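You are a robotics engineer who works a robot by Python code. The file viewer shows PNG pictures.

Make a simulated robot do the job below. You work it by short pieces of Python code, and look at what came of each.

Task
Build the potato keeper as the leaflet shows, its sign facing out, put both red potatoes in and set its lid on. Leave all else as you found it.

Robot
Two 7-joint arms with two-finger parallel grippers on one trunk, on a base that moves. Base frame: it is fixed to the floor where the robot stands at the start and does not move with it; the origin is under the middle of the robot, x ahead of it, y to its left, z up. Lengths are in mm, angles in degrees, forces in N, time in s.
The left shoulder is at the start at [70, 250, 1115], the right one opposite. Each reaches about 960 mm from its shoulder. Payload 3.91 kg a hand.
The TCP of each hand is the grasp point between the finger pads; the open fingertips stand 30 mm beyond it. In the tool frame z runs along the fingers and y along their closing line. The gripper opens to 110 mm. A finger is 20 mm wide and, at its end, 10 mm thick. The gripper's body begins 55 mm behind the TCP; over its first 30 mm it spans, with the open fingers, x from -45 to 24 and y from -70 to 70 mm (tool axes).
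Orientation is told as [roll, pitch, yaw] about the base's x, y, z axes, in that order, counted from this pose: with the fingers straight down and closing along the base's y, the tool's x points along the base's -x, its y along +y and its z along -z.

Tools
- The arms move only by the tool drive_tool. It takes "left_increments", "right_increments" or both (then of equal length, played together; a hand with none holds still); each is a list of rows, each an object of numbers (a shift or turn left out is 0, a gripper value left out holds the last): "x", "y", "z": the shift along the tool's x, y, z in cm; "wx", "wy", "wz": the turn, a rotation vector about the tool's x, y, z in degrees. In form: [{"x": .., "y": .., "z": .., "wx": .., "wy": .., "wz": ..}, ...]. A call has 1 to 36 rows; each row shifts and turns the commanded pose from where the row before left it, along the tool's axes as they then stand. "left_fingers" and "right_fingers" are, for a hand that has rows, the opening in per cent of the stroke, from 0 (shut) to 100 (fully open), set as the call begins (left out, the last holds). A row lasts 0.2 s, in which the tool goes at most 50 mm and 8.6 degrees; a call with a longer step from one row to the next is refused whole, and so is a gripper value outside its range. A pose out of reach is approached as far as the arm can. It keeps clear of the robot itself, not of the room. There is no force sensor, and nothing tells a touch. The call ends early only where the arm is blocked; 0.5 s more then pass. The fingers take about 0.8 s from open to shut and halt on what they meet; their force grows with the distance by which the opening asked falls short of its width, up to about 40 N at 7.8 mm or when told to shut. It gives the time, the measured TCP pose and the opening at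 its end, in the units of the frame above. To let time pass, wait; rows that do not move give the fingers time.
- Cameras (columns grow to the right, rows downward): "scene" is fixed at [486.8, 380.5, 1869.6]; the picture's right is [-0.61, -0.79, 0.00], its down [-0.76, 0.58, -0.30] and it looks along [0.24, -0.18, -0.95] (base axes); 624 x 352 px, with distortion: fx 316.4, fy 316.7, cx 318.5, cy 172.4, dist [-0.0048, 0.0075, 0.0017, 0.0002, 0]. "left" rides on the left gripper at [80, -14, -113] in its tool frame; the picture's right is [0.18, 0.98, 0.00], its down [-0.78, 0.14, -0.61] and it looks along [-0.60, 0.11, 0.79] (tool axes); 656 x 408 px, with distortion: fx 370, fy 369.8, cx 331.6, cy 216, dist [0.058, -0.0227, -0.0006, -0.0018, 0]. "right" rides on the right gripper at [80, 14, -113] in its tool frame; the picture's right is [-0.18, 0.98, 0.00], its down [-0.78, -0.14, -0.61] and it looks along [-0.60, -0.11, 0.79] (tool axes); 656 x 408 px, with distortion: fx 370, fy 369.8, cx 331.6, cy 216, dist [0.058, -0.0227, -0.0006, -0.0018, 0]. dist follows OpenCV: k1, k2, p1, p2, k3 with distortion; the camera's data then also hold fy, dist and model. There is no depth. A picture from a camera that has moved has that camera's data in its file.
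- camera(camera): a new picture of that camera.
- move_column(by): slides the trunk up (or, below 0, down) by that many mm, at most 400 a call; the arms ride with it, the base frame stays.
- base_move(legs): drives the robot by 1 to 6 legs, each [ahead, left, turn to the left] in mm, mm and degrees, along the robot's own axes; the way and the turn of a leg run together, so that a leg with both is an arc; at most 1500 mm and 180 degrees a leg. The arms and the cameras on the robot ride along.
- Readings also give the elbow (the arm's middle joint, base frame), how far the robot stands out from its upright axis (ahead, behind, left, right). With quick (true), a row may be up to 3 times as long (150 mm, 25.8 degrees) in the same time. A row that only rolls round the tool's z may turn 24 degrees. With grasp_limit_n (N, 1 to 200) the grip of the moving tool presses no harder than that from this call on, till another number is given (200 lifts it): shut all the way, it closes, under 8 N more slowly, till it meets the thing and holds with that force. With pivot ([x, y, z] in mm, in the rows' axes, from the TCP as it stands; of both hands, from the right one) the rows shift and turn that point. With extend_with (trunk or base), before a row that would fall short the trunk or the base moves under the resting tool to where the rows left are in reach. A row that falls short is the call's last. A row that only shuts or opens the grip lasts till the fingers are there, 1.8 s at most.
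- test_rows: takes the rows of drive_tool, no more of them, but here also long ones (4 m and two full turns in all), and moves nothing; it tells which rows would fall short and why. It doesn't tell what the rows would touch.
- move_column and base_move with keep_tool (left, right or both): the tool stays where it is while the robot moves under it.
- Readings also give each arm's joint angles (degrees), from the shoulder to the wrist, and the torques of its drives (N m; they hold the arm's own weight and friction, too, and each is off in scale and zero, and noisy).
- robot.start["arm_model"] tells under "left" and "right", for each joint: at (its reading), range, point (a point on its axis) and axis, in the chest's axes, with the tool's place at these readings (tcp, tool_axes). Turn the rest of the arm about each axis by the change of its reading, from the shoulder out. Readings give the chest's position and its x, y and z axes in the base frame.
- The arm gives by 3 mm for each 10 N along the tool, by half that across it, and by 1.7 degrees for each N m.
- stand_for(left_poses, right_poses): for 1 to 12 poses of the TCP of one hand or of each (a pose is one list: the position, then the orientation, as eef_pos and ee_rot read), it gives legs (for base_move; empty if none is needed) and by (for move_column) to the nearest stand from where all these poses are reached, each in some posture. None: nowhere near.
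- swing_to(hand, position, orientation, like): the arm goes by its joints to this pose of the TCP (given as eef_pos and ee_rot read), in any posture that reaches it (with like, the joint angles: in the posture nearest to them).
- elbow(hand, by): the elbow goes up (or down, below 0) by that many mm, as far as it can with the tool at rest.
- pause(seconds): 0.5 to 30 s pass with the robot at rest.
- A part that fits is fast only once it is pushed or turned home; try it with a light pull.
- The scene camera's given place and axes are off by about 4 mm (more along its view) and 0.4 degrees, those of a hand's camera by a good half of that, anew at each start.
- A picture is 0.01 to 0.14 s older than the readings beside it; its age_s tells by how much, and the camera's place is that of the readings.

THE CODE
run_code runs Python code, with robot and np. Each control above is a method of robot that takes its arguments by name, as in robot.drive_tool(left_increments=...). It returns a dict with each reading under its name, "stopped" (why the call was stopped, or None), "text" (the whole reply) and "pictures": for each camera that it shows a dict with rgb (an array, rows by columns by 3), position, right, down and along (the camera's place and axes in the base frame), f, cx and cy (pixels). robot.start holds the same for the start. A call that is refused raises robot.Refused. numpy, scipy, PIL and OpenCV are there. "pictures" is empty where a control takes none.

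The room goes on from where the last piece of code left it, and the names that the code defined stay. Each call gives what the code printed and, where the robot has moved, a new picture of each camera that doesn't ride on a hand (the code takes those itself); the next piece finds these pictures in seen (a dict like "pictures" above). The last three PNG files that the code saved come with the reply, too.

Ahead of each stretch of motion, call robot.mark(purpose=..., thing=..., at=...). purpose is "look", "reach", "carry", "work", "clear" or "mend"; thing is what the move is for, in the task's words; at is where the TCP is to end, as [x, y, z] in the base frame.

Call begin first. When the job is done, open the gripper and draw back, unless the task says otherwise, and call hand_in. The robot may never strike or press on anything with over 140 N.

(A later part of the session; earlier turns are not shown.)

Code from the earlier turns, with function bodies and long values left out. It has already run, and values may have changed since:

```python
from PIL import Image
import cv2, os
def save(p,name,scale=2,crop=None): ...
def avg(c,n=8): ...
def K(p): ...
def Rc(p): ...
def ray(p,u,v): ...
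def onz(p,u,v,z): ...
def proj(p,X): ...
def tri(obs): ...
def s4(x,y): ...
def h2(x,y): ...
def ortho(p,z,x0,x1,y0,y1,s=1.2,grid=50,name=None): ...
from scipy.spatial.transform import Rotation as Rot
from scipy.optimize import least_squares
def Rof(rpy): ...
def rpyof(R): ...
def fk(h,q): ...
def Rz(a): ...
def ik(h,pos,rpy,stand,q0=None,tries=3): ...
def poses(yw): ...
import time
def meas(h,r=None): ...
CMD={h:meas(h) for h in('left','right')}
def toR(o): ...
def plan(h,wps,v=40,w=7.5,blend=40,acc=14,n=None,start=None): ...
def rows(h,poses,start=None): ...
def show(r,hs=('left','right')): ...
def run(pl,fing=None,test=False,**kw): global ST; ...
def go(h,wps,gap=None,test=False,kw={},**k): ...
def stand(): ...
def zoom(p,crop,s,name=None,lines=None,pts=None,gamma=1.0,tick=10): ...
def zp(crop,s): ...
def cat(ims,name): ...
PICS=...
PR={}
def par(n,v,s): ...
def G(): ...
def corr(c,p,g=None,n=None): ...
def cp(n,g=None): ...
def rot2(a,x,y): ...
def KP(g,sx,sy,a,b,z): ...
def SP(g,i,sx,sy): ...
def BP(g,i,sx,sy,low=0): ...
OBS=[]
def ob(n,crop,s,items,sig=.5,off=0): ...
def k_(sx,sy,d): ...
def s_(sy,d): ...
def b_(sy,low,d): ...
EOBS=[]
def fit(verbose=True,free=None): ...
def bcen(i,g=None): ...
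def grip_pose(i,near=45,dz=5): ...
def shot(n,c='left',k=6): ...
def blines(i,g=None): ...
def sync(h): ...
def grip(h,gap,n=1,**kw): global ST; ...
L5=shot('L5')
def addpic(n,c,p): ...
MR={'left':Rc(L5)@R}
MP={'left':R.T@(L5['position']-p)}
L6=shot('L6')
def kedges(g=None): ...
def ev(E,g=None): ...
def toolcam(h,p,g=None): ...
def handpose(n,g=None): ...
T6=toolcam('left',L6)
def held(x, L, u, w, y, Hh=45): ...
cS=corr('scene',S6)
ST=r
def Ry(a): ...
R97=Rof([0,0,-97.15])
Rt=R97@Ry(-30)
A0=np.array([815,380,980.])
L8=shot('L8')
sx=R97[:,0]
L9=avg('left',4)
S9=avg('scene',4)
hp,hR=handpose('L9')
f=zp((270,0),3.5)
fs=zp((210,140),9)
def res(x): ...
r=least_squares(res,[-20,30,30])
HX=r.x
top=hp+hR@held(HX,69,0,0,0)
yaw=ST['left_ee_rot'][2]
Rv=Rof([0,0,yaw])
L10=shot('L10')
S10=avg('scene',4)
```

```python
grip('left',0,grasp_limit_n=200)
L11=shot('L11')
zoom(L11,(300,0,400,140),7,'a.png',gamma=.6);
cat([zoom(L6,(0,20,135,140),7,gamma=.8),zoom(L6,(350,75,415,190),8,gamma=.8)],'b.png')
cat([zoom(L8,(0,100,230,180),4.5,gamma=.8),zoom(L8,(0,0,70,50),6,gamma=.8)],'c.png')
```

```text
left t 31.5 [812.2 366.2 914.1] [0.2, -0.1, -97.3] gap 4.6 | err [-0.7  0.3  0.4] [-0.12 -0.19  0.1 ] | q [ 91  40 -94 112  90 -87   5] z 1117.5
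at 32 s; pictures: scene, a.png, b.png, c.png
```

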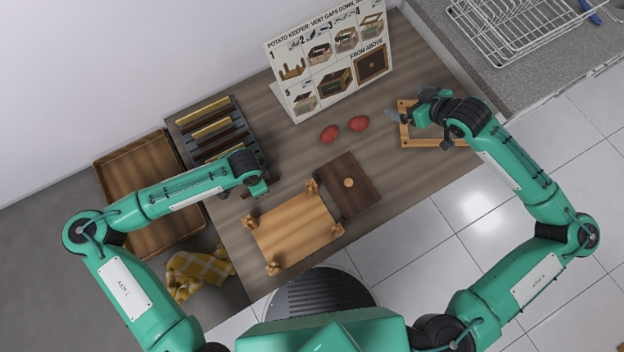

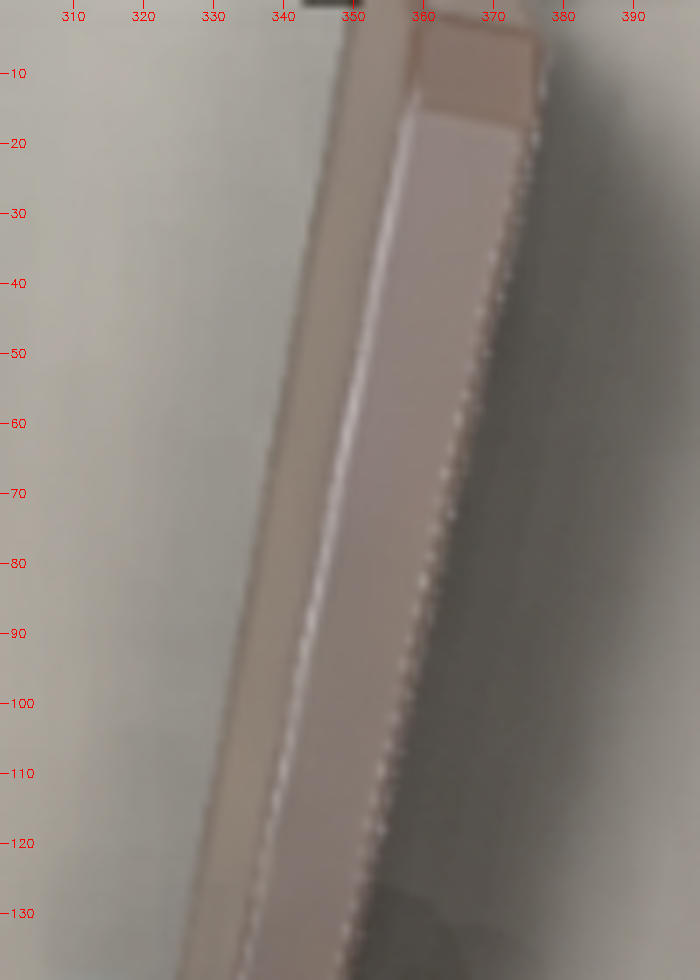

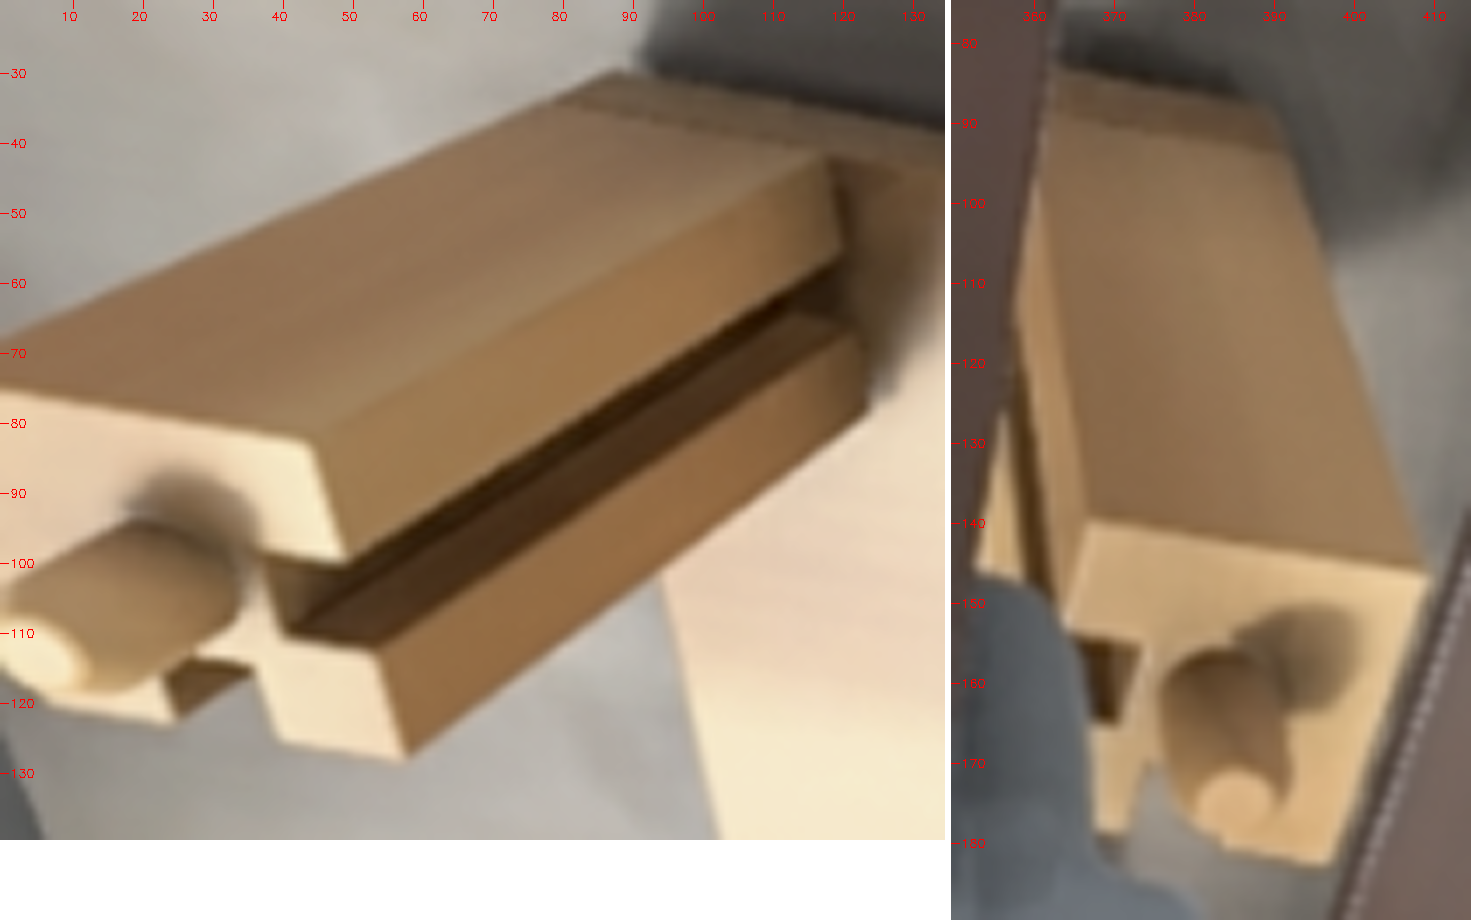

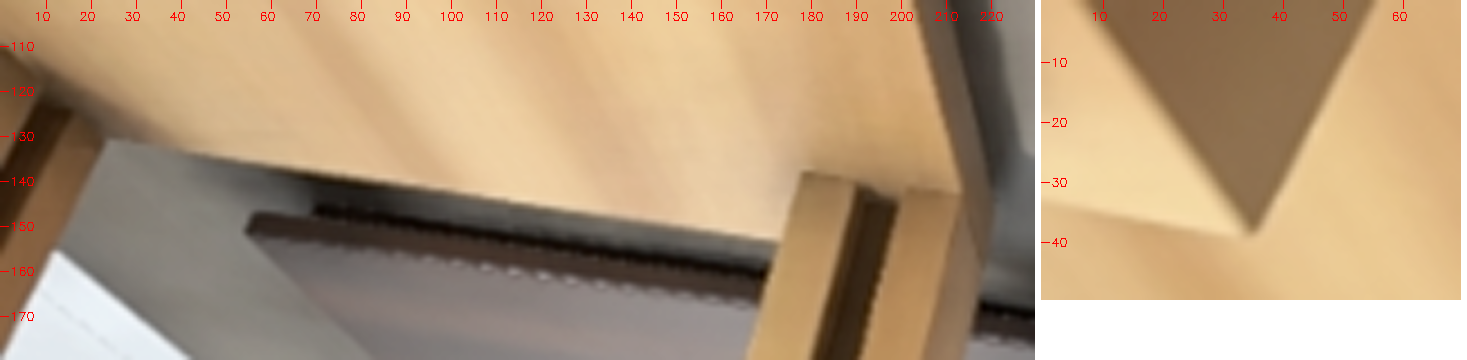

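```python
ob('L6',(0,20),7,k_(1,1,{'0PT':(313,442),'oPT':(348,567),'odT':(259,550),'idT':(283,634),'iPT':(375,653),'PPT':(405,762),'PiT':(279,741),'diT':(253,667),'PoT':(174,727),'PPF':(868,405),'0PF':(828,156),'00F':(548,102),'00G':(616,69),'oPF':(845,255)}),.4)
ob('L6',(350,75),8,k_(1,-1,{'0PT':(1086,518),'00T':(1431,572),'P0T':(1329,867),'PoT':(1220,848),'PiT':(1127,835),'odT':(1145,644),'idT':(1120,726),'oPT':(1061,632),'00F':(1291,157),'00G':(1271,112),'ppK':(1234,803)}),.4,951)
ob('L8',(0,100),4.5,k_(1,-1,{'PPF':(804,171),'iPF':(858,180),'oPF':(903,185),'0PF':(960,194)})+k_(-1,-1,{'P0F':(107,138)}),.7)
ob('L8',(0,0),6,k_(1,1,{'0PT':(1255,240)}),.5,1041)
def HP(g,key,L,u,w,y):
    return held((g[key+'x'],g[key+'z'],g[key+'p']),L,u,w,y*g['bt']/2)
def addtool(n,h,p):
    q=dict(p);q['position']=MP[h];q['right'],q['down'],q['along']=MR[h];PICS[n]=(h,q)
    for j in range(3): par(f'{n}p{j}',0,.01);par(f'{n}r{j}',0,.001)
def addheld(key,x,z,p=0,sx=5,sz=2,sp=.4): par(key+'x',x,sx);par(key+'z',z,sz);par(key+'p',p,sp)
def eo(n,A,B,pix,sig=.4):
    """pixels known to lie on the model edge A-B"""
    g=G();c=cp(n);a=A[0](g,*A[1]);b=B[0](g,*B[1]);t=np.linspace(0,1,400);uv=proj(c,a+np.outer(t,b-a));T=[];N=[]
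    for q in pix:
        i=min(np.argmin(np.linalg.norm(uv-q,axis=1)),398);d=uv[i+1]-uv[i];d/=np.linalg.norm(d);T.append(t[i]);N.append([-d[1],d[0]])
    EOBS.append((n,(A,B),np.array(T),np.array(pix,float),np.array(N),sig))
addtool('L11t','left',L11);addheld('h1',-5,3)
ob('L11t',(300,0),7,[(HP,('h1',69,66,0,-1),(406,107)),(HP,('h1',69,66,0,1),(541,132)),(HP,('h1',69,69,3,-1),(412,10)),(HP,('h1',69,69,3,1),(550,36))],.6)
f=zp((300,0),7)
eo('L11t',(HP,('h1',69,66,0,1)),(HP,('h1',69,-30,0,1)),[f(493,350),f(425,660),f(358,960)],.5)
eo('L11t',(HP,('h1',69,66,0,-1)),(HP,('h1',69,-30,0,-1)),[f(356,350),f(297,660),f(240,960)],.5)
eo('L11t',(HP,('h1',69,66,44.5,-1)),(HP,('h1',69,-30,44.5,-1)),[f(342,50),f(286,380),f(235,680),f(182,960)],.5)
addtool('L5t','left',L5);addheld('h0',-27,4)
ob('L5t',(290,40),7,[(HP,('h0',69,66,0,-1),(1150,405)),(HP,('h0',69,66,0,1),(1276,427)),(HP,('h0',69,69,3,-1),(1160,320)),(HP,('h0',69,69,3,1),(1283,342))],.6,776)
def fit2(**k):
    import io,contextlib,re
    b=io.StringIO()
    with contextlib.redirect_stdout(b): fit(**k)
    print(re.sub(r'np.float64\(([^)]*)\)',r'\1',b.getvalue()))
fit2()
```

```text
zt=862.88±1.40, kx=639.62±0.59, ky=356.07±0.56, kw=-7.18±0.10, A=89.45±0.23, B=119.41±0.28, tb=13.69±0.46, H=90.51±0.35, pw=27.41±0.10, go=9.81±0.11, gw=7.69±0.12, gd=6.69±0.11, ph=15.34±0.38, pa=13.91±0.17, rx=900.50±0.50, ry=401.44±0.65, rw=-8.29±0.11, rp=36.05±0.11, sl=101.96±0.28, sw=7.70±0.12, rh=17.20±0.76, bz=48.14±0.75, bt=5.84±0.06, Ll=98.54±0.29, Ls=68.70±0.22, ch=3.05±0.07, cv=2.97±0.17, bx0=0.26±0.17, by0=-0.13±0.23, bw0=0.03±0.09, bx1=0.10±0.13, by1=-0.66±0.24, bw1=-0.04±0.08, bx2=0.05±0.16, by2=-0.41±0.24, bw2=-0.03±0.11, bx3=-0.01±0.18, by3=-0.28±0.23, bw3=-0.08±0.09, bx4=-0.02±0.17, by4=-0.59±0.22, bw4=-0.20±0.10, bx5=0.06±0.21,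 by5=-0.62±0.23, bw5=0.00±0.11, bx6=0.07±0.25, by6=-0.71±0.25, bw6=-0.27±0.11, bx7=0.17±0.29, by7=-1.11±0.28, bw7=-0.12±0.13, scenep0=-1.11±3.00, scener0=0.07±0.20, scenep1=-3.62±3.33, scener1=0.19±0.18, scenep2=4.26±2.68, scener2=0.07±0.15, leftp0=-0.16±0.26, leftr0=0.16±0.07, leftp1=0.63±0.96, leftr1=-0.07±0.08, leftp2=-2.22±0.99, leftr2=0.27±0.09, rightp0=2.26±1.14, rightr0=-0.06±0.11, rightp1=1.95±1.12, rightr1=-0.16±0.12, rightp2=2.93±1.29, rightr2=0.12±0.11, h1x=-3.98±0.74, h1z=6.53±1.53, h1p=-0.22±0.41, h0x=-26.80±0.87, h0z=2.39±1.47, h0p=0.05±0.39
L0 12 rms 0.36 max 1.0 [0.38, -0.82, -0.15, 0.05, 0.05, 0.03]
L1 8 rms 0.39 max 0.9 [-0.12, -0.23, -0.2, 0.01, -0.01, 0.01]
L11t 4 rms 0.34 max 0.7 [0.0, 0.0, -0.0, 0.0, -0.0, 0.0]
L11te 10 rms 0.33 max 0.8 
L2 71 rms 0.36 max 1.9 [0.43, -0.46, 0.61, -0.06, 0.03, 0.02]
L3 31 rms 0.33 max 0.8 [-0.47, -0.06, -0.31, 0.01, -0.0, -0.04]
L4 12 rms 0.32 max 1.0 [1.17, 0.48, -0.79, 0.0, 0.02, 0.06]
L5t 4 rms 0.21 max 0.4 [-0.0, -0.0, -0.0, 0.0, -0.0, -0.0]
L6 25 rms 0.36 max 1.4 [0.36, 1.02, 0.87, 0.01, 0.04, 0.03]
L8 6 rms 0.39 max 0.8 [0.07, 0.36, -0.1, -0.02, 0.03, -0.04]
R0 3 rms 1.62 max 3.3 [-0.22, 0.22, 0.09, -0.0, -0.02, 0.01]
R1 31 rms 0.32 max 1.0 [0.76, 0.22, 0.5, -0.01, -0.02, 0.02]
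S0 16 rms 0.23 max 0.5
at 32 s; pictures: none, as the robot has not moved
```

```python
BH=45.0
def side(s,g=None):
    """centre of a side at post-top height, and the hand's yaw for it"""
    g=g or G();c=g['pw']/2
    x,y,yaw={'R':(0,-(g['B']-c),180),'L':(0,g['B']-c,180),'F':(-(g['A']-c),0,-90),'B':(g['A']-c,0,-90)}[s]
    a,b=rot2(g['kw'],x,y);return np.array([g['kx']+a,g['ky']+b,g['zt']+g['tb']+g['H']]),Rof([0,0,g['kw']+yaw])
def want(s,key,above,g=None):
    g=g or G();c,R=side(s,g);R=R@Ry(-g[key+'p'])
    b=held((g[key+'x'],g[key+'z'],g[key+'p']),0,0,BH,0)
    return c+[0,0,above]-R@b,R
wp,wR=want('R','h1',24);print(wp,rpyof(wR))
robot.mark(purpose='carry',thing='short dark slat',at=(wp-[0,0,114]).round().tolist())
sync('left');p0,R0_=CMD['left']
go('left',[(p0+[0,0,150],R0_),(wp+[0,0,28],wR),(wp,wR,18)],blend=25)
L12=shot('L12')
zoom(cp('L12'),(0,0,656,300),2.4,'a.png',lines=ev(kedges()),tick=50);
cat([zoom(L11,(300,0,400,140),7,gamma=.6),zoom(L12,(300,0,400,140),7,gamma=.6)],'b.png')
```

```text
[ 630.33844888  250.7007145  1042.62769147] [  0.           0.21800991 172.82477714]
left t 35.7 [ 629.   251.  1041.8] [-0.1, 0.0, 172.8] gap 4.6 | err [-1.3  0.3 -0.8] [ 0.13  0.2  -0.02] | q [ 99  13 -81 110 102 -98 -58] z 1117.5
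at 36 s; pictures: scene, a.png, b.png
```

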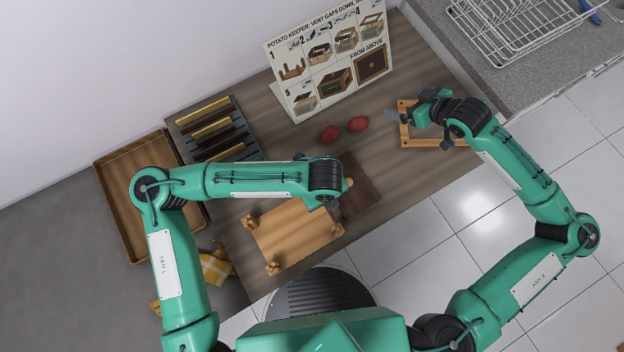

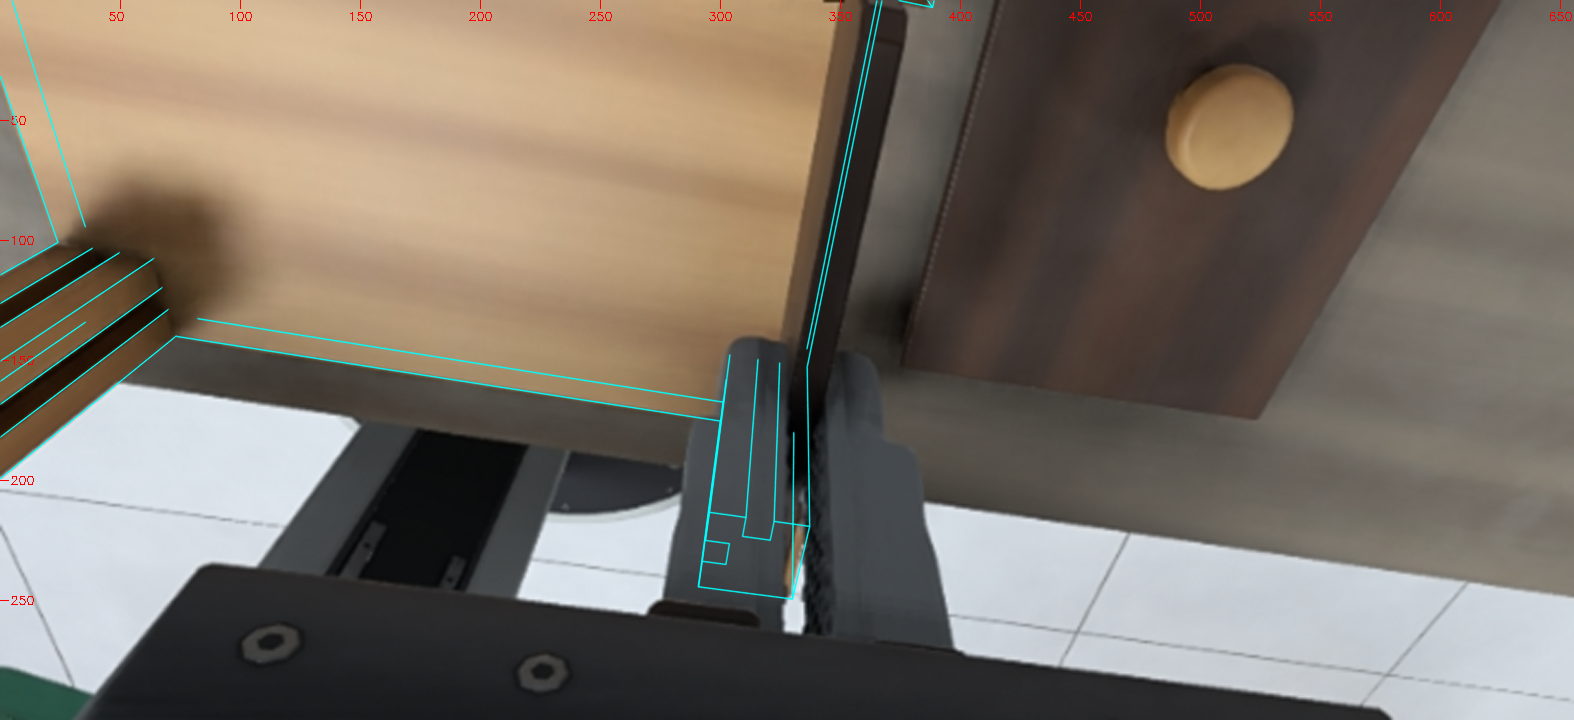

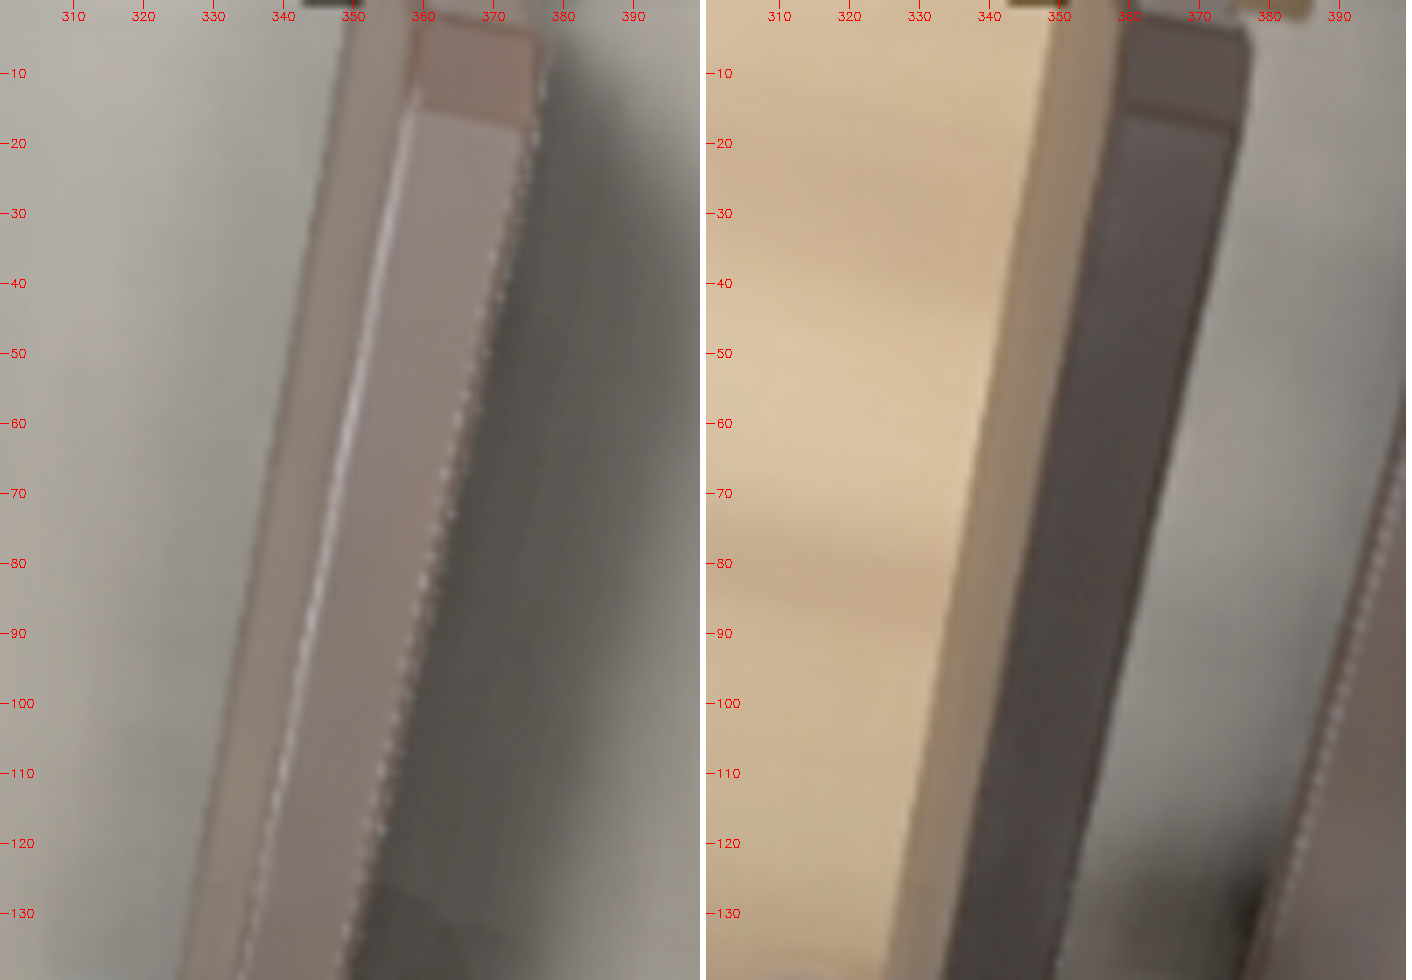

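```python
from scipy.ndimage import map_coordinates, gaussian_filter1d
for n,v,s in [('lx',650,10),('ly',134,10),('lw',-5,5),('la',97,8),('lb',67,8),('lz',14,6),('lt',5,3),('kh',25,10)]: par(n,v,s)
def DP(g,sx,sy,low=0):
    x,y=rot2(g['lw'],sx*g['la'],sy*g['lb']);return np.array([g['lx']+x,g['ly']+y,g['zt']+g['lz']+(g['kh'] if low==-1 else -low*g['lt'])])
ob('L6',(0,0),2.4,[(DP,(1,1),(1079,100)),(DP,(1,-1),(1476,172)),(DP,(-1,-1),(1207,595)),(DP,(0,0,-1),(1171,427))],1.)
ob('L12',(0,0),2.4,[(DP,(-1,1),(902,366)),(DP,(-1,-1),(1258,419)),(DP,(0,0,-1),(1236,128))],1.)
ob('R1',(0,0),2,[(DP,(-1,1),(314,56)),(DP,(-1,-1),(122,229)),(DP,(1,-1),(428,482))],1.)
ob('S0',(230,140),8,[(DP,(1,1),(680,240)),(DP,(1,-1),(957,85)),(DP,(-1,-1),(1217,467)),(DP,(-1,1),(930,642)),(DP,(0,0,-1),(949,339))],.6)
ob('L12',(300,0),7,k_(1,-1,{'P0T':(1311,23)}),.5,706)
fit2(verbose=False)
def kboxes(g):
    B=[];zf=g['zt']+g['tb'];zT=zf+g['H'];i=g['go']+g['gw'];d=g['pw']-g['gd'];pw=g['pw'];o=g['go']
    for sx in(-1,1):
        for sy in(-1,1):
            for a0,a1,b0,b1,z0,z1 in[(0,o,0,pw,zf,zT),(0,pw,0,o,zf,zT),(0,d,0,d,zf,zT),(i,pw,i,pw,zf,zT),(7.5,20.5,7.5,20.5,zT,zT+17)]:
                xs=sorted([sx*(g['A']-a0),sx*(g['A']-a1)]);ys=sorted([sy*(g['B']-b0),sy*(g['B']-b1)]);B.append(([xs[0],ys[0],z0],[xs[1],ys[1],z1]))
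    B.append(([-g['A'],-g['B'],g['zt']],[g['A'],g['B'],zf]))
    c=pw/2
    for s,n in PLACED.items():
        if not n: continue
        z1=zf+BH*n
        if s in'RL': y=(g['B']-c)*(1 if s=='L' else -1);B.append(([-69,y-4,zf],[69,y+4,z1]))
        else: x=(g['A']-c)*(1 if s=='B' else -1);B.append(([x-4,-99,zf],[x+4,99,z1]))
    return [(np.array([g['kx'],g['ky'],0]),Rz(g['kw']),np.array(a,float),np.array(b,float)) for a,b in B]
PLACED={'R':0,'L':0,'F':0,'B':0}
def occl(o,X,boxes,eps=.25):
    hid=np.zeros(len(X),bool)
    for c,R,lo,hi in boxes:
        oo=R.T@(o-c);D=(X-c)@R-oo;D=np.where(np.abs(D)<1e-9,1e-9,D)
        t1=(lo+eps-oo)/D;t2=(hi-eps-oo)/D;tn=np.minimum(t1,t2).max(1);tf=np.maximum(t1,t2).min(1)
        hid|=(tn<tf)&(tn<1)&(tf>0)
    return hid
def gmask(h='left',kind='shut'):
    m=np.zeros((408,656),np.uint8)
    cv2.fillPoly(m,[np.array([(0,300),(25,298),(80,231),(592,290),(656,330),(656,408),(0,408)])],1)
    if kind=='shut': cv2.fillPoly(m,[np.array([(298,138),(369,143),(372,178),(385,183),(400,275),(268,262),(285,170),(295,168)])],1)
    if kind=='22': cv2.fillPoly(m,[np.array([(275,134),(310,136),(299,262),(232,255),(262,166),(272,166)])],1);cv2.fillPoly(m,[np.array([(358,146),(390,148),(394,185),(408,187),(432,278),(355,268),(348,185)])],1)
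    cv2.rectangle(m,(340,0),(354,2),1,-1)
    m[:2]=1;m[:,:2]=1;m[:,-2:]=1
    m=cv2.dilate(m,np.ones((5,5),np.uint8))
    return m if h=='left' else np.roll(m[:,::-1],8,axis=1)
def track(n,E,boxes,mask,rad=3,sig=.5,step=5,thr=3.,maxn=12,keep=False):
    g=G();c=cp(n);im=c['rgb'].astype(np.float32);Hh,W=im.shape[:2]
    if not keep: EOBS[:]=[o for o in EOBS if o[0]!=n]
    tot=0
    for ed in E:
        a=ed[0][0](g,*ed[0][1]);b=ed[1][0](g,*ed[1][1]);t=np.linspace(0,1,201);X=a+np.outer(t,b-a)
        Xc=(X-c['position'])@Rc(c).T;ok=(Xc[:,2]>20)&(np.hypot(Xc[:,0],Xc[:,1])<1.25*Xc[:,2])
        if ok.sum()<3: continue
        uv=proj(c,X);ok&=(uv[:,0]>3)&(uv[:,0]<W-4)&(uv[:,1]>3)&(uv[:,1]<Hh-4)
        if ok.sum()<3: continue
        if mask is not None: ok[ok]=mask[uv[ok,1].round().astype(int),uv[ok,0].round().astype(int)]==0
        ok&=~occl(c['position'],X,boxes)
        if ok.sum()<3: continue
        s=np.r_[0,np.cumsum(np.minimum(np.linalg.norm(np.diff(uv,axis=0),axis=1),50))]
        bad=np.r_[s[~ok],s[0],s[-1]];good=np.where(ok&(np.abs(s[:,None]-bad).min(1)>2.5))[0]
        if len(good)==0: continue
        Lg=len(good)*np.median(np.gradient(s)[good]);m=int(np.clip(Lg/step,1,maxn))
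        idx=good[((np.arange(m)+.5)/m*len(good)).astype(int)];T=[];U=[];N=[]
        for i in idx:
            d=uv[min(i+1,200)]-uv[max(i-1,0)];d/=np.linalg.norm(d);nn=np.array([-d[1],d[0]])
            ss=np.arange(-rad-2,rad+2.01,.125);al=np.linspace(-1,1,7)*min(4,max(1,Lg/m/2.5))
            Pp=uv[i]+ss[:,None,None]*nn+al[None,:,None]*d
            pr=np.stack([map_coordinates(im[:,:,k],[Pp[...,1],Pp[...,0]],order=1,mode='nearest').mean(1) for k in range(3)],1)
            gr=np.linalg.norm(gaussian_filter1d(pr,4,axis=0,order=1),axis=1)*8/1.73
            pk=[j for j in range(1,len(ss)-1) if abs(ss[j])<=rad and gr[j]>=gr[j-1] and gr[j]>gr[j+1] and gr[j]>thr]
            if not pk: continue
            j=max(pk,key=lambda j:gr[j]*np.exp(-.5*(ss[j]/rad)**2))
            T.append(t[i]);U.append(uv[i]+ss[j]*nn);N.append(nn)
        if T: EOBS.append((n,ed,np.array(T),np.array(U),np.array(N),sig*max(1,np.sqrt(len(T)/4))));tot+=len(T)
    return tot
def lidedges(): return [((DP,a),(DP,b)) for a,b in[((1,1),(1,-1)),((1,-1),(-1,-1)),((-1,-1),(-1,1)),((-1,1),(1,1))]]
def heldbox(n,key,L):
    g=G();hp,hR=handpose(n);return [(hp+hR@np.array([g[key+'x'],0,g[key+'z']]),hR@Ry(g[key+'p']),np.array([-L-1,-4.5,-1.]),np.array([L+1,4.5,BH+1]))]
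def showtrack(n,name,crop=(0,0,656,300),s=2.4,gamma=.8):
    c=cp(n);g=G();im=zoom(c,crop,s,tick=50,gamma=gamma)
    for o in EOBS:
        if o[0]!=n: continue
        a=o[1][0][0](g,*o[1][0][1]);b=o[1][1][0](g,*o[1][1][1]);q=proj(c,a+np.outer(o[2],b-a))
        for u,qq,nn in zip(o[3],q,o[4]):
            e=(qq-u)@nn;P_=(u-crop[:2]+.5)*s-.5
            cv2.circle(im,tuple((P_*16).astype(int)),24,(0,255,0) if abs(e)<.5 else (255,0,0),-1,cv2.LINE_AA,4)
            cv2.line(im,tuple((P_*16).astype(int)),tuple(((P_+nn*e*s*6)*16).astype(int)),(255,255,0),1,cv2.LINE_AA,4)
    if name: Image.fromarray(im).save(name)
    return im
bx=kboxes(G())
print(track('L12',kedges()+lidedges(),bx+heldbox('L12','h1',69),gmask(),2))
L6box=[(handpose('L6')[0]+handpose('L6')[1]@np.array([-18.9,0,48.4]),handpose('L6')[1]@Ry(55.4),np.array([-73,-5.,-3]),np.array([73,5.,49]))]
print(track('L6',kedges()+lidedges(),bx+L6box,gmask(),1.5))
mR=gmask('right',None);cv2.fillPoly(mR,[np.array([(165,155),(215,155),(215,200),(170,290),(60,300),(130,195)]),np.array([(458,105),(540,130),(625,235),(505,250),(458,165)])],1)
print(track('R1',kedges()+lidedges(),bx,mR,1.5))
mL=gmask('left',None);cv2.fillPoly(mL,[np.array([(165,113),(207,113),(207,165),(155,250),(0,260),(40,220),(125,145)]),np.array([(440,190),(465,158),(520,195),(590,295),(470,290)])],1)
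print(track('L0',kedges(),bx,mL,1.5))
t0=time.time();fit2();print(time.time()-t0)
showtrack('L12','a.png');showtrack('L6','b.png');showtrack('R1','c.png');
```

```text
120
226
186
158
zt=862.81±1.32, kx=639.26±0.48, ky=356.51±0.47, kw=-7.20±0.09, A=89.59±0.19, B=119.66±0.25, tb=13.58±0.33, H=90.77±0.28, pw=27.48±0.07, go=9.85±0.07, gw=7.73±0.08, gd=6.71±0.09, ph=15.34±0.38, pa=13.93±0.16, rx=900.41±0.49, ry=401.73±0.59, rw=-8.33±0.11, rp=36.06±0.10, sl=101.99±0.25, sw=7.70±0.12, rh=17.49±0.69, bz=48.43±0.68, bt=5.84±0.06, Ll=98.58±0.27, Ls=68.72±0.20, ch=3.05±0.07, cv=2.97±0.17, bx0=0.25±0.17, by0=-0.14±0.23, bw0=0.03±0.09, bx1=0.09±0.13, by1=-0.66±0.24, bw1=-0.04±0.08, bx2=0.04±0.16, by2=-0.41±0.23, bw2=-0.03±0.11, bx3=-0.02±0.18, by3=-0.28±0.23, bw3=-0.07±0.09, bx4=-0.03±0.17, by4=-0.60±0.22, bw4=-0.20±0.10, bx5=0.06±0.21, by5=-0.62±0.23, bw5=0.01±0.11, bx6=0.08±0.25, by6=-0.72±0.25, bw6=-0.27±0.11, bx7=0.18±0.29, by7=-1.13±0.28, bw7=-0.12±0.13, scenep0=-0.31±2.78, scener0=0.04±0.19, scenep1=-3.61±3.23, scener1=0.14±0.16, scenep2=3.84±2.29, scener2=0.15±0.13, leftp0=-0.17±0.24, leftr0=0.15±0.06, leftp1=0.65±0.90, leftr1=-0.08±0.08, leftp2=-2.51±0.95, leftr2=0.30±0.08, rightp0=2.34±1.02, rightr0=-0.06±0.10, rightp1=1.67±1.04, rightr1=-0.18±0.10, rightp2=2.21±1.20, rightr2=0.14±0.11, h1x=-3.88±0.67, h1z=6.42±1.51, h1p=-0.20±0.40, h0x=-26.74±0.81, h0z=2.33±1.46, h0p=0.05±0.39, lx=649.91±0.66, ly=133.17±0.75, lw=-6.74±0.13, la=96.07±0.24, lb=67.34±0.21, lz=11.11±0.53, lt=5.00±3.00, kh=22.47±1.19
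L0 12 rms 0.58 max 1.7 [0.04, -0.94, 0.53, 0.08, 0.16, -0.01]
L0e 158 rms 0.37 max 1.1 
L1 8 rms 0.39 max 0.9 [0.01, -0.2, -0.12, 0.01, 0.0, 0.01]
L11t 4 rms 0.32 max 0.7 [0.0, 0.0, -0.0, 0.0, -0.0, 0.0]
L11te 10 rms 0.34 max 0.7 
L12 4 rms 0.91 max 1.9 [0.51, 0.52, -0.35, -0.01, -0.04, 0.07]
L12e 120 rms 0.18 max 0.5 
L2 71 rms 0.36 max 1.8 [0.43, -0.55, 0.49, -0.05, 0.02, 0.03]
L3 31 rms 0.33 max 0.8 [-0.49, -0.18, -0.4, 0.02, -0.02, -0.03]
L4 12 rms 0.32 max 0.9 [1.15, 0.35, -0.86, 0.01, 0.02, 0.06]
L5t 4 rms 0.2 max 0.4 [-0.0, -0.0, -0.0, 0.0, -0.0, -0.0]
L6 29 rms 0.39 max 1.2 [0.32, 1.1, 0.84, -0.04, 0.0, -0.0]
L6e 226 rms 0.22 max 0.8 
L8 6 rms 0.41 max 0.8 [-0.09, 0.2, -0.31, -0.01, 0.03, -0.04]
R0 3 rms 1.64 max 3.5 [-0.24, 0.12, 0.08, 0.01, -0.02, 0.0]
R1 34 rms 0.44 max 2.3 [0.8, 0.26, 0.4, -0.02, -0.02, 0.03]
R1e 186 rms 0.28 max 1.2 
S0 21 rms 0.22 max 0.5 

8.833909511566162
at 36 s; pictures: a.png, b.png, c.png
```

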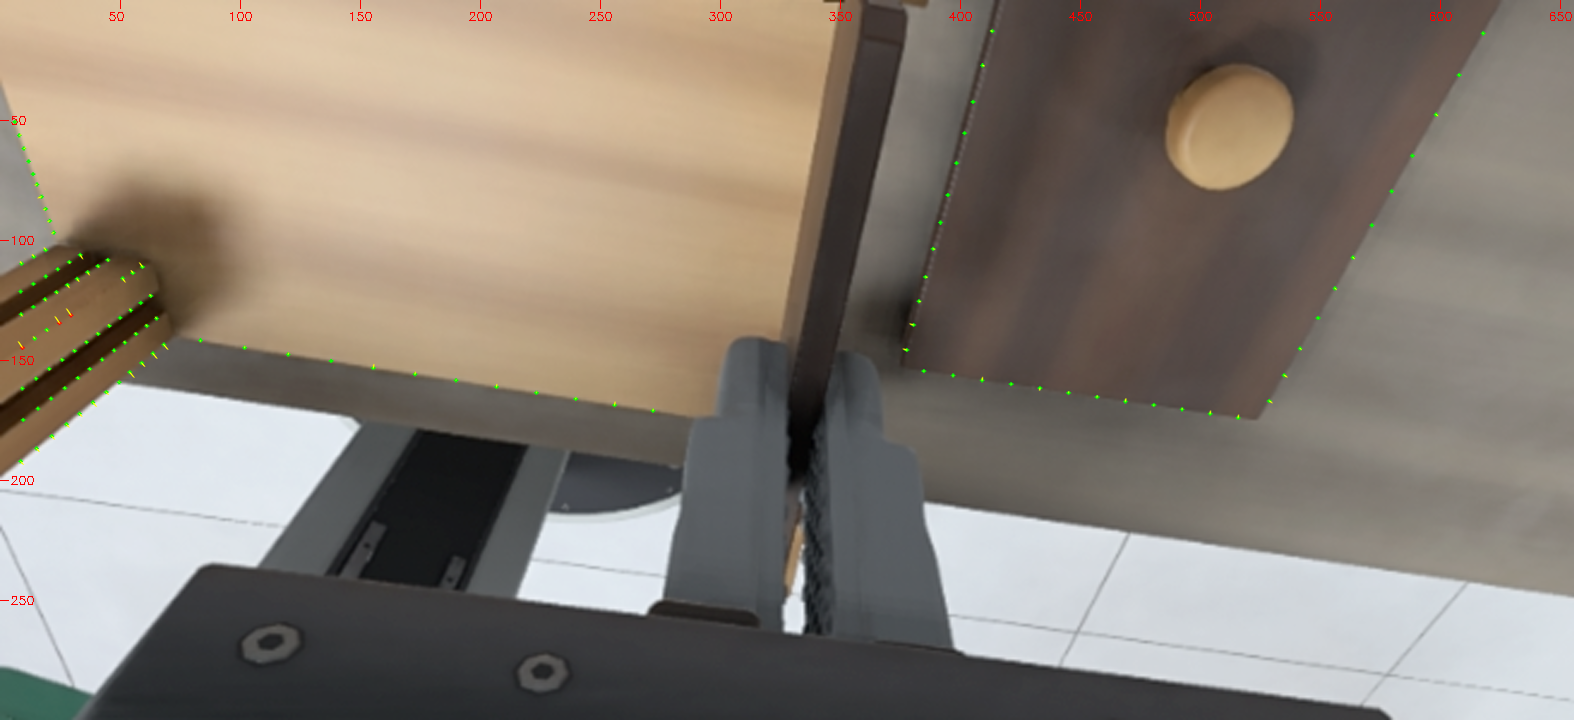

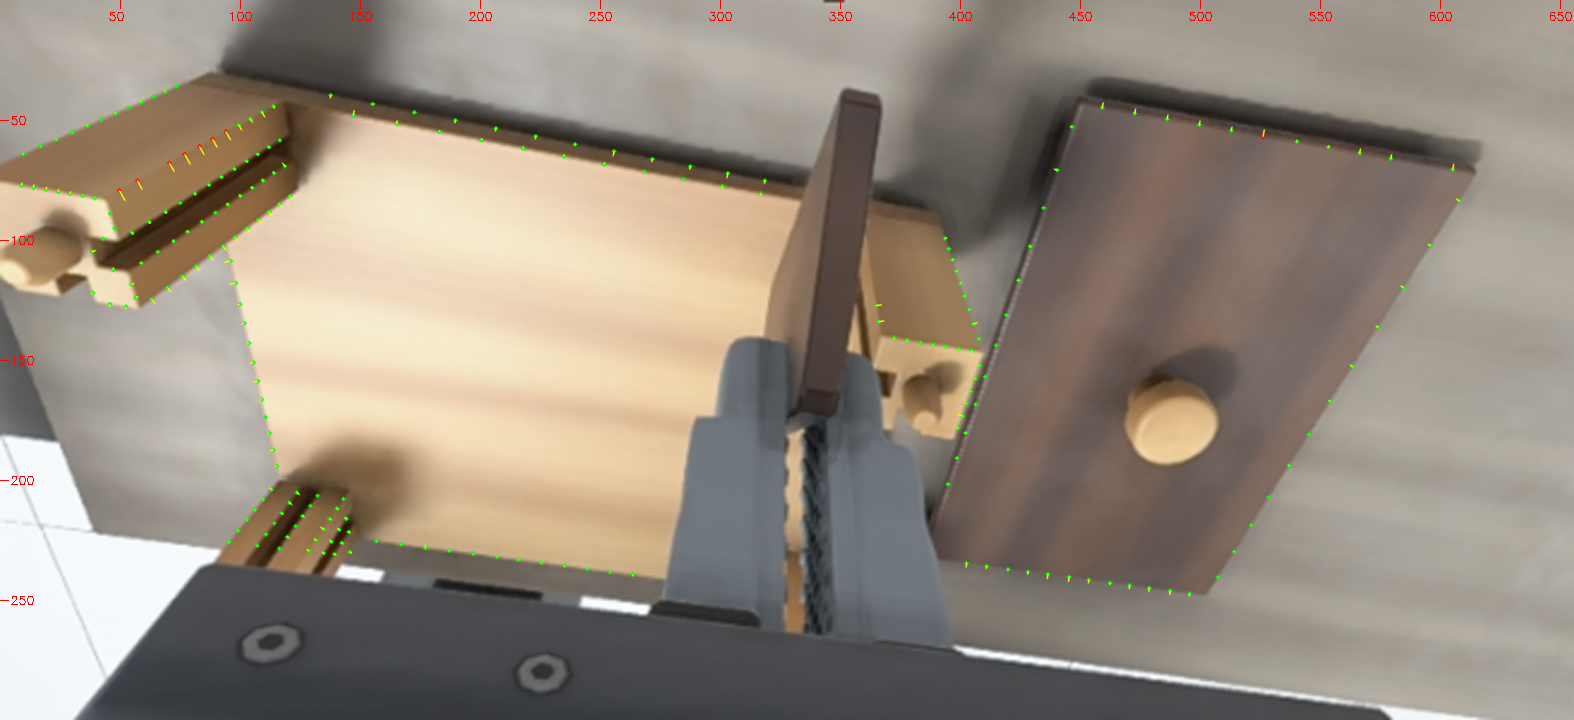

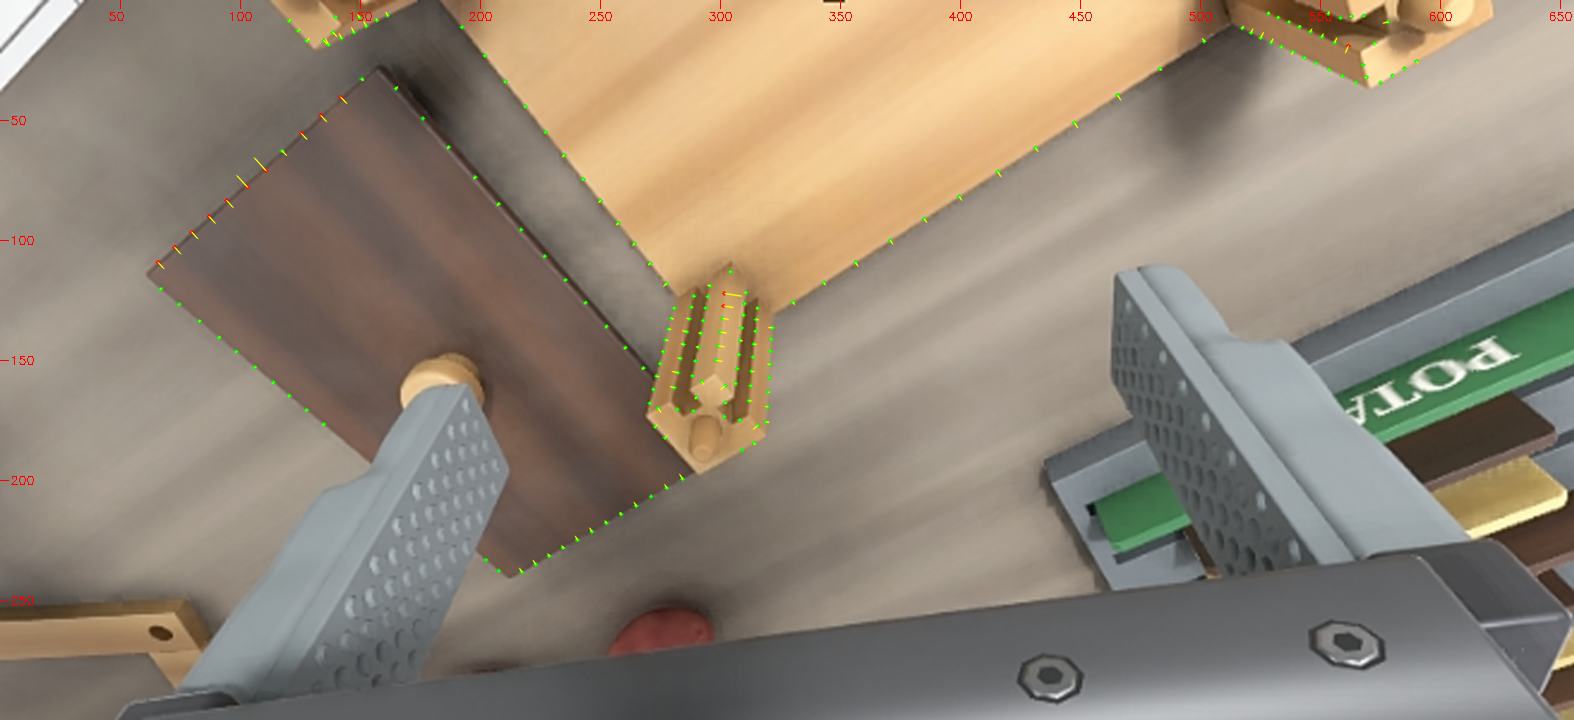

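```python
def levelpitch(R):
    d=R[:,0].copy();d[2]=0;d/=np.linalg.norm(d);u=R.T@d;return np.degrees(np.arctan2(-u[2],u[0]))
PR['h1p'][1]=levelpitch(Rof([0.2,-0.1,-97.3]));PR['h1p'][2]=.12;print(PR['h1p'])
fit2(verbose=False)
def ends(n,s,key,L,say=True):
    g=G();hp,hR=handpose(n);c,R=side(s);x=(g[key+'x'],g[key+'z'],g[key+'p'])
    e=[R.T@(hp+hR@held(x,L,u,BH,0)-c)*[1,1,-1]-[u,0,0] for u in(L,-L)]
    if say: print('near end (along,across,above)',e[0].round(2),'far end',e[1].round(2),'lean',np.degrees(np.arcsin((R.T@hR[:,2])[1])).round(2))
    return e
def relpose(n,wp,wR,gain=1.):
    """commanded pose that takes the hand from where picture n shows it to (wp,wR)"""
    h=PICS[n][0];hp,hR=handpose(n);p,R=CMD[h]
    dR=Rot.from_rotvec(Rot.from_matrix(wR@hR.T).as_rotvec()*gain).as_matrix()
    return p+(wp-hp),dR@R
def locate(n,key=None,L=69,mask=None,extra=None,rads=(4,2,1.2),lid=True):
    h=PICS[n][0]
    for j in range(3): PR[f'{n}p{j}'][2]=2.;PR[f'{n}r{j}'][2]=.15
    for rad in rads:
        bx=kboxes(G())+(heldbox(n,key,L) if key else [])
        k=track(n,kedges()+(lidedges() if lid else [])+(extra or []),bx,gmask(h) if mask is None else mask,rad)
        fitpic(n)
    g=G();print(n,'edge points',k,'offset',[round(float(g[f'{n}{a}{j}']),2) for a in'pr' for j in range(3)])
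def fitpic(n,more=()):
    global OBS,EOBS
    O,E=OBS,EOBS;OBS=[o for o in O if o[0]==n];EOBS=[o for o in E if o[0]==n]
    try: fit(False,lambda k:k in more or k in[f'{n}{a}{j}' for a in'pr' for j in range(3)])
    finally: OBS,EOBS=O,E
ends('L12','R','h1',69)
go('left',[relpose('L12',*want('R','h1',3.5))],v=12)
L13=shot('L13');locate('L13','h1',69);ends('L13','R','h1',69);showtrack('L13','a.png');
```

```text
[np.float64(-0.20297817189743955), np.float64(0.09999939076701621), 0.12]

near end (along,across,above) [ 0.19 -1.27 23.54] far end [ 0.19 -1.26 23.83] lean -0.24
left t 37.0 [ 630.1  249.6 1021.1] [0.0, 0.2, 172.7] gap 4.6 | err [ 0.2 -0.1 -1.4] [ 0.26  0.11 -0.12] | q [ 98  13 -83 111 100 -96 -58] z 1117.9
L13 edge points 90 offset [-0.79, 0.72, 0.56, 0.02, -0.04, -0.03]
near end (along,across,above) [0.38 0.3  3.08] far end [0.38 0.44 2.42] lean -0.03
at 37 s; pictures: scene, a.png
```

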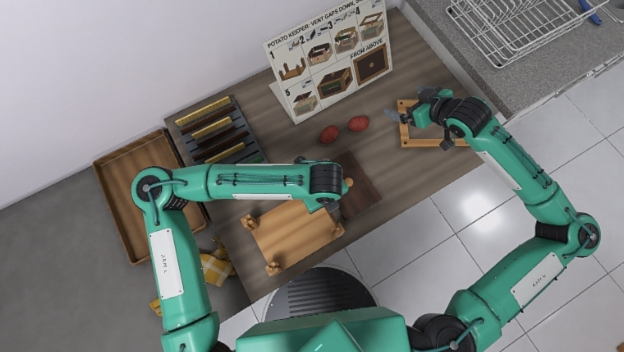

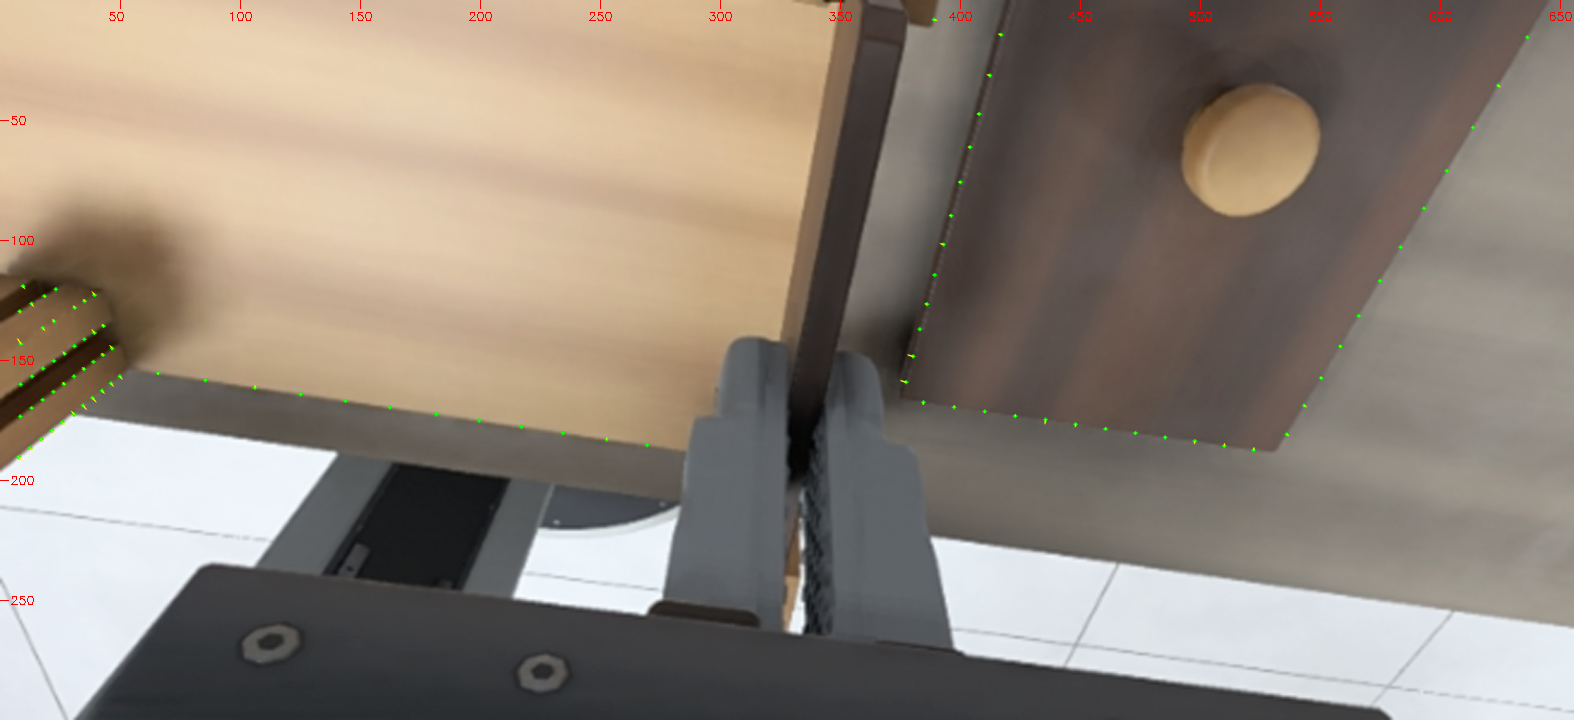

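```python
go('left',[relpose('L13',*want('R','h1',-10))],v=4)
L14=shot('L14');locate('L14','h1',69);ends('L14','R','h1',69)
cat([zoom(L13,(320,0,410,100),7,gamma=.6),zoom(L14,(320,0,410,100),7,gamma=.6)],'b.png');print(ST['left_joint torques'])
```

```text
left t 38.2 [ 629.3  250.1 1008.1] [0.0, 0.1, 172.7] gap 4.6 | err [-0.5 -0.  -1.6] [ 0.27 -0.07 -0.06] | q [ 96  13 -84 111  98 -95 -58] z 1117.9
L14 edge points 82 offset [-0.17, 0.65, 0.19, 0.03, -0.0, -0.01]
near end (along,across,above) [ -0.05  -0.55 -10.14] far end [ -0.05  -0.34 -10.59] lean -0.06
[19.05, 0.93, 14.75, -0.11, 0.24, -0.19, -0.08]
at 38 s; pictures: scene, b.png
```

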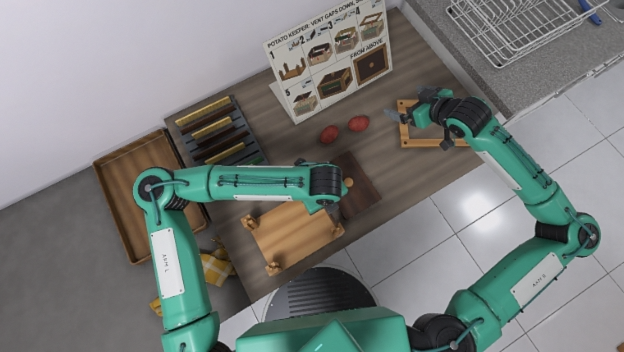

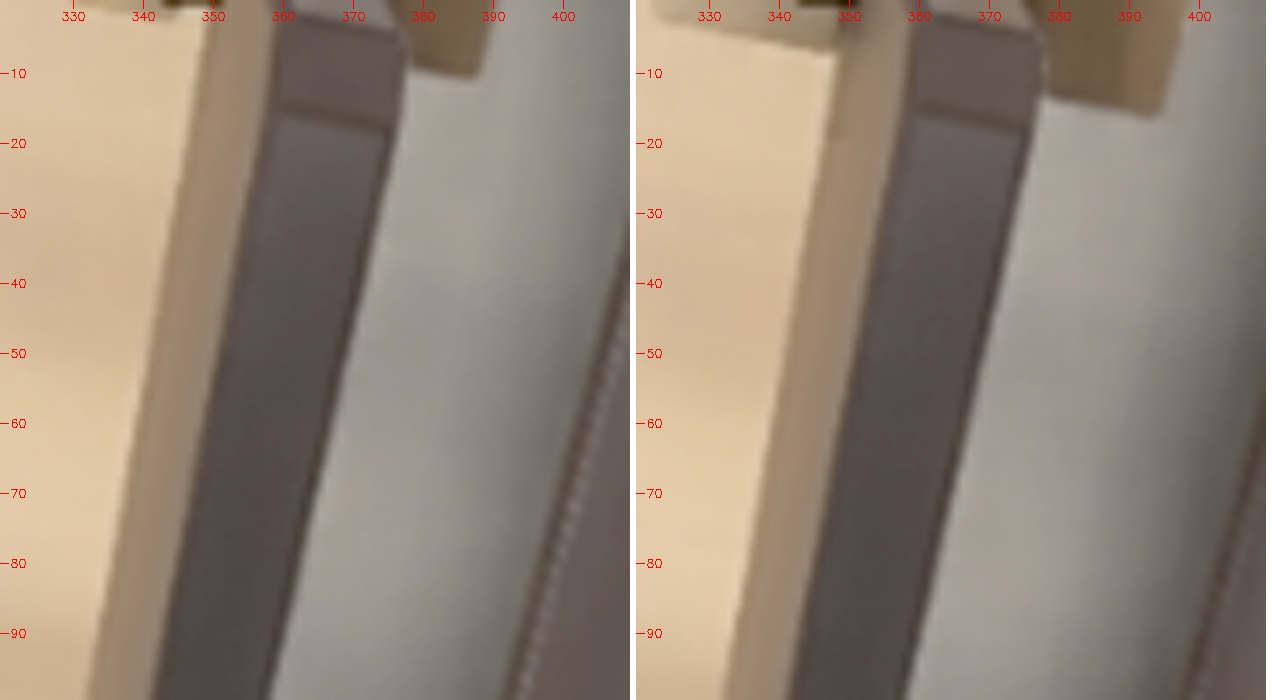

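```python
go('left',[relpose('L14',*want('R','h1',-G()['H']))],v=15,acc=5)
L15=shot('L15');locate('L15','h1',69);ends('L15','R','h1',69);showtrack('L15','a.png')
cat([zoom(L14,(320,0,410,100),7,gamma=.6),zoom(L15,(320,0,410,100),7,gamma=.6)],'b.png');print(ST['left_joint torques'])
```

```text
left t 40.1 [630.2 250.5 928.6] [0.3, -0.1, 172.8] gap 4.6 | err [ 0.2  0.8 -0.7] [ 0.03 -0.03  0.12] | q [ 91  13 -90 113  90 -90 -57] z 1116.4
L15 edge points 113 offset [0.28, 0.64, 0.11, 0.07, -0.02, 0.02]
near end (along,across,above) [  0.12  -0.93 -89.19] far end [  0.12  -0.8  -89.14] lean 0.11
[18.23, 0.52, 12.43, 0.79, 0.16, -0.19, -0.25]
at 40 s; pictures: scene, a.png, b.png
```

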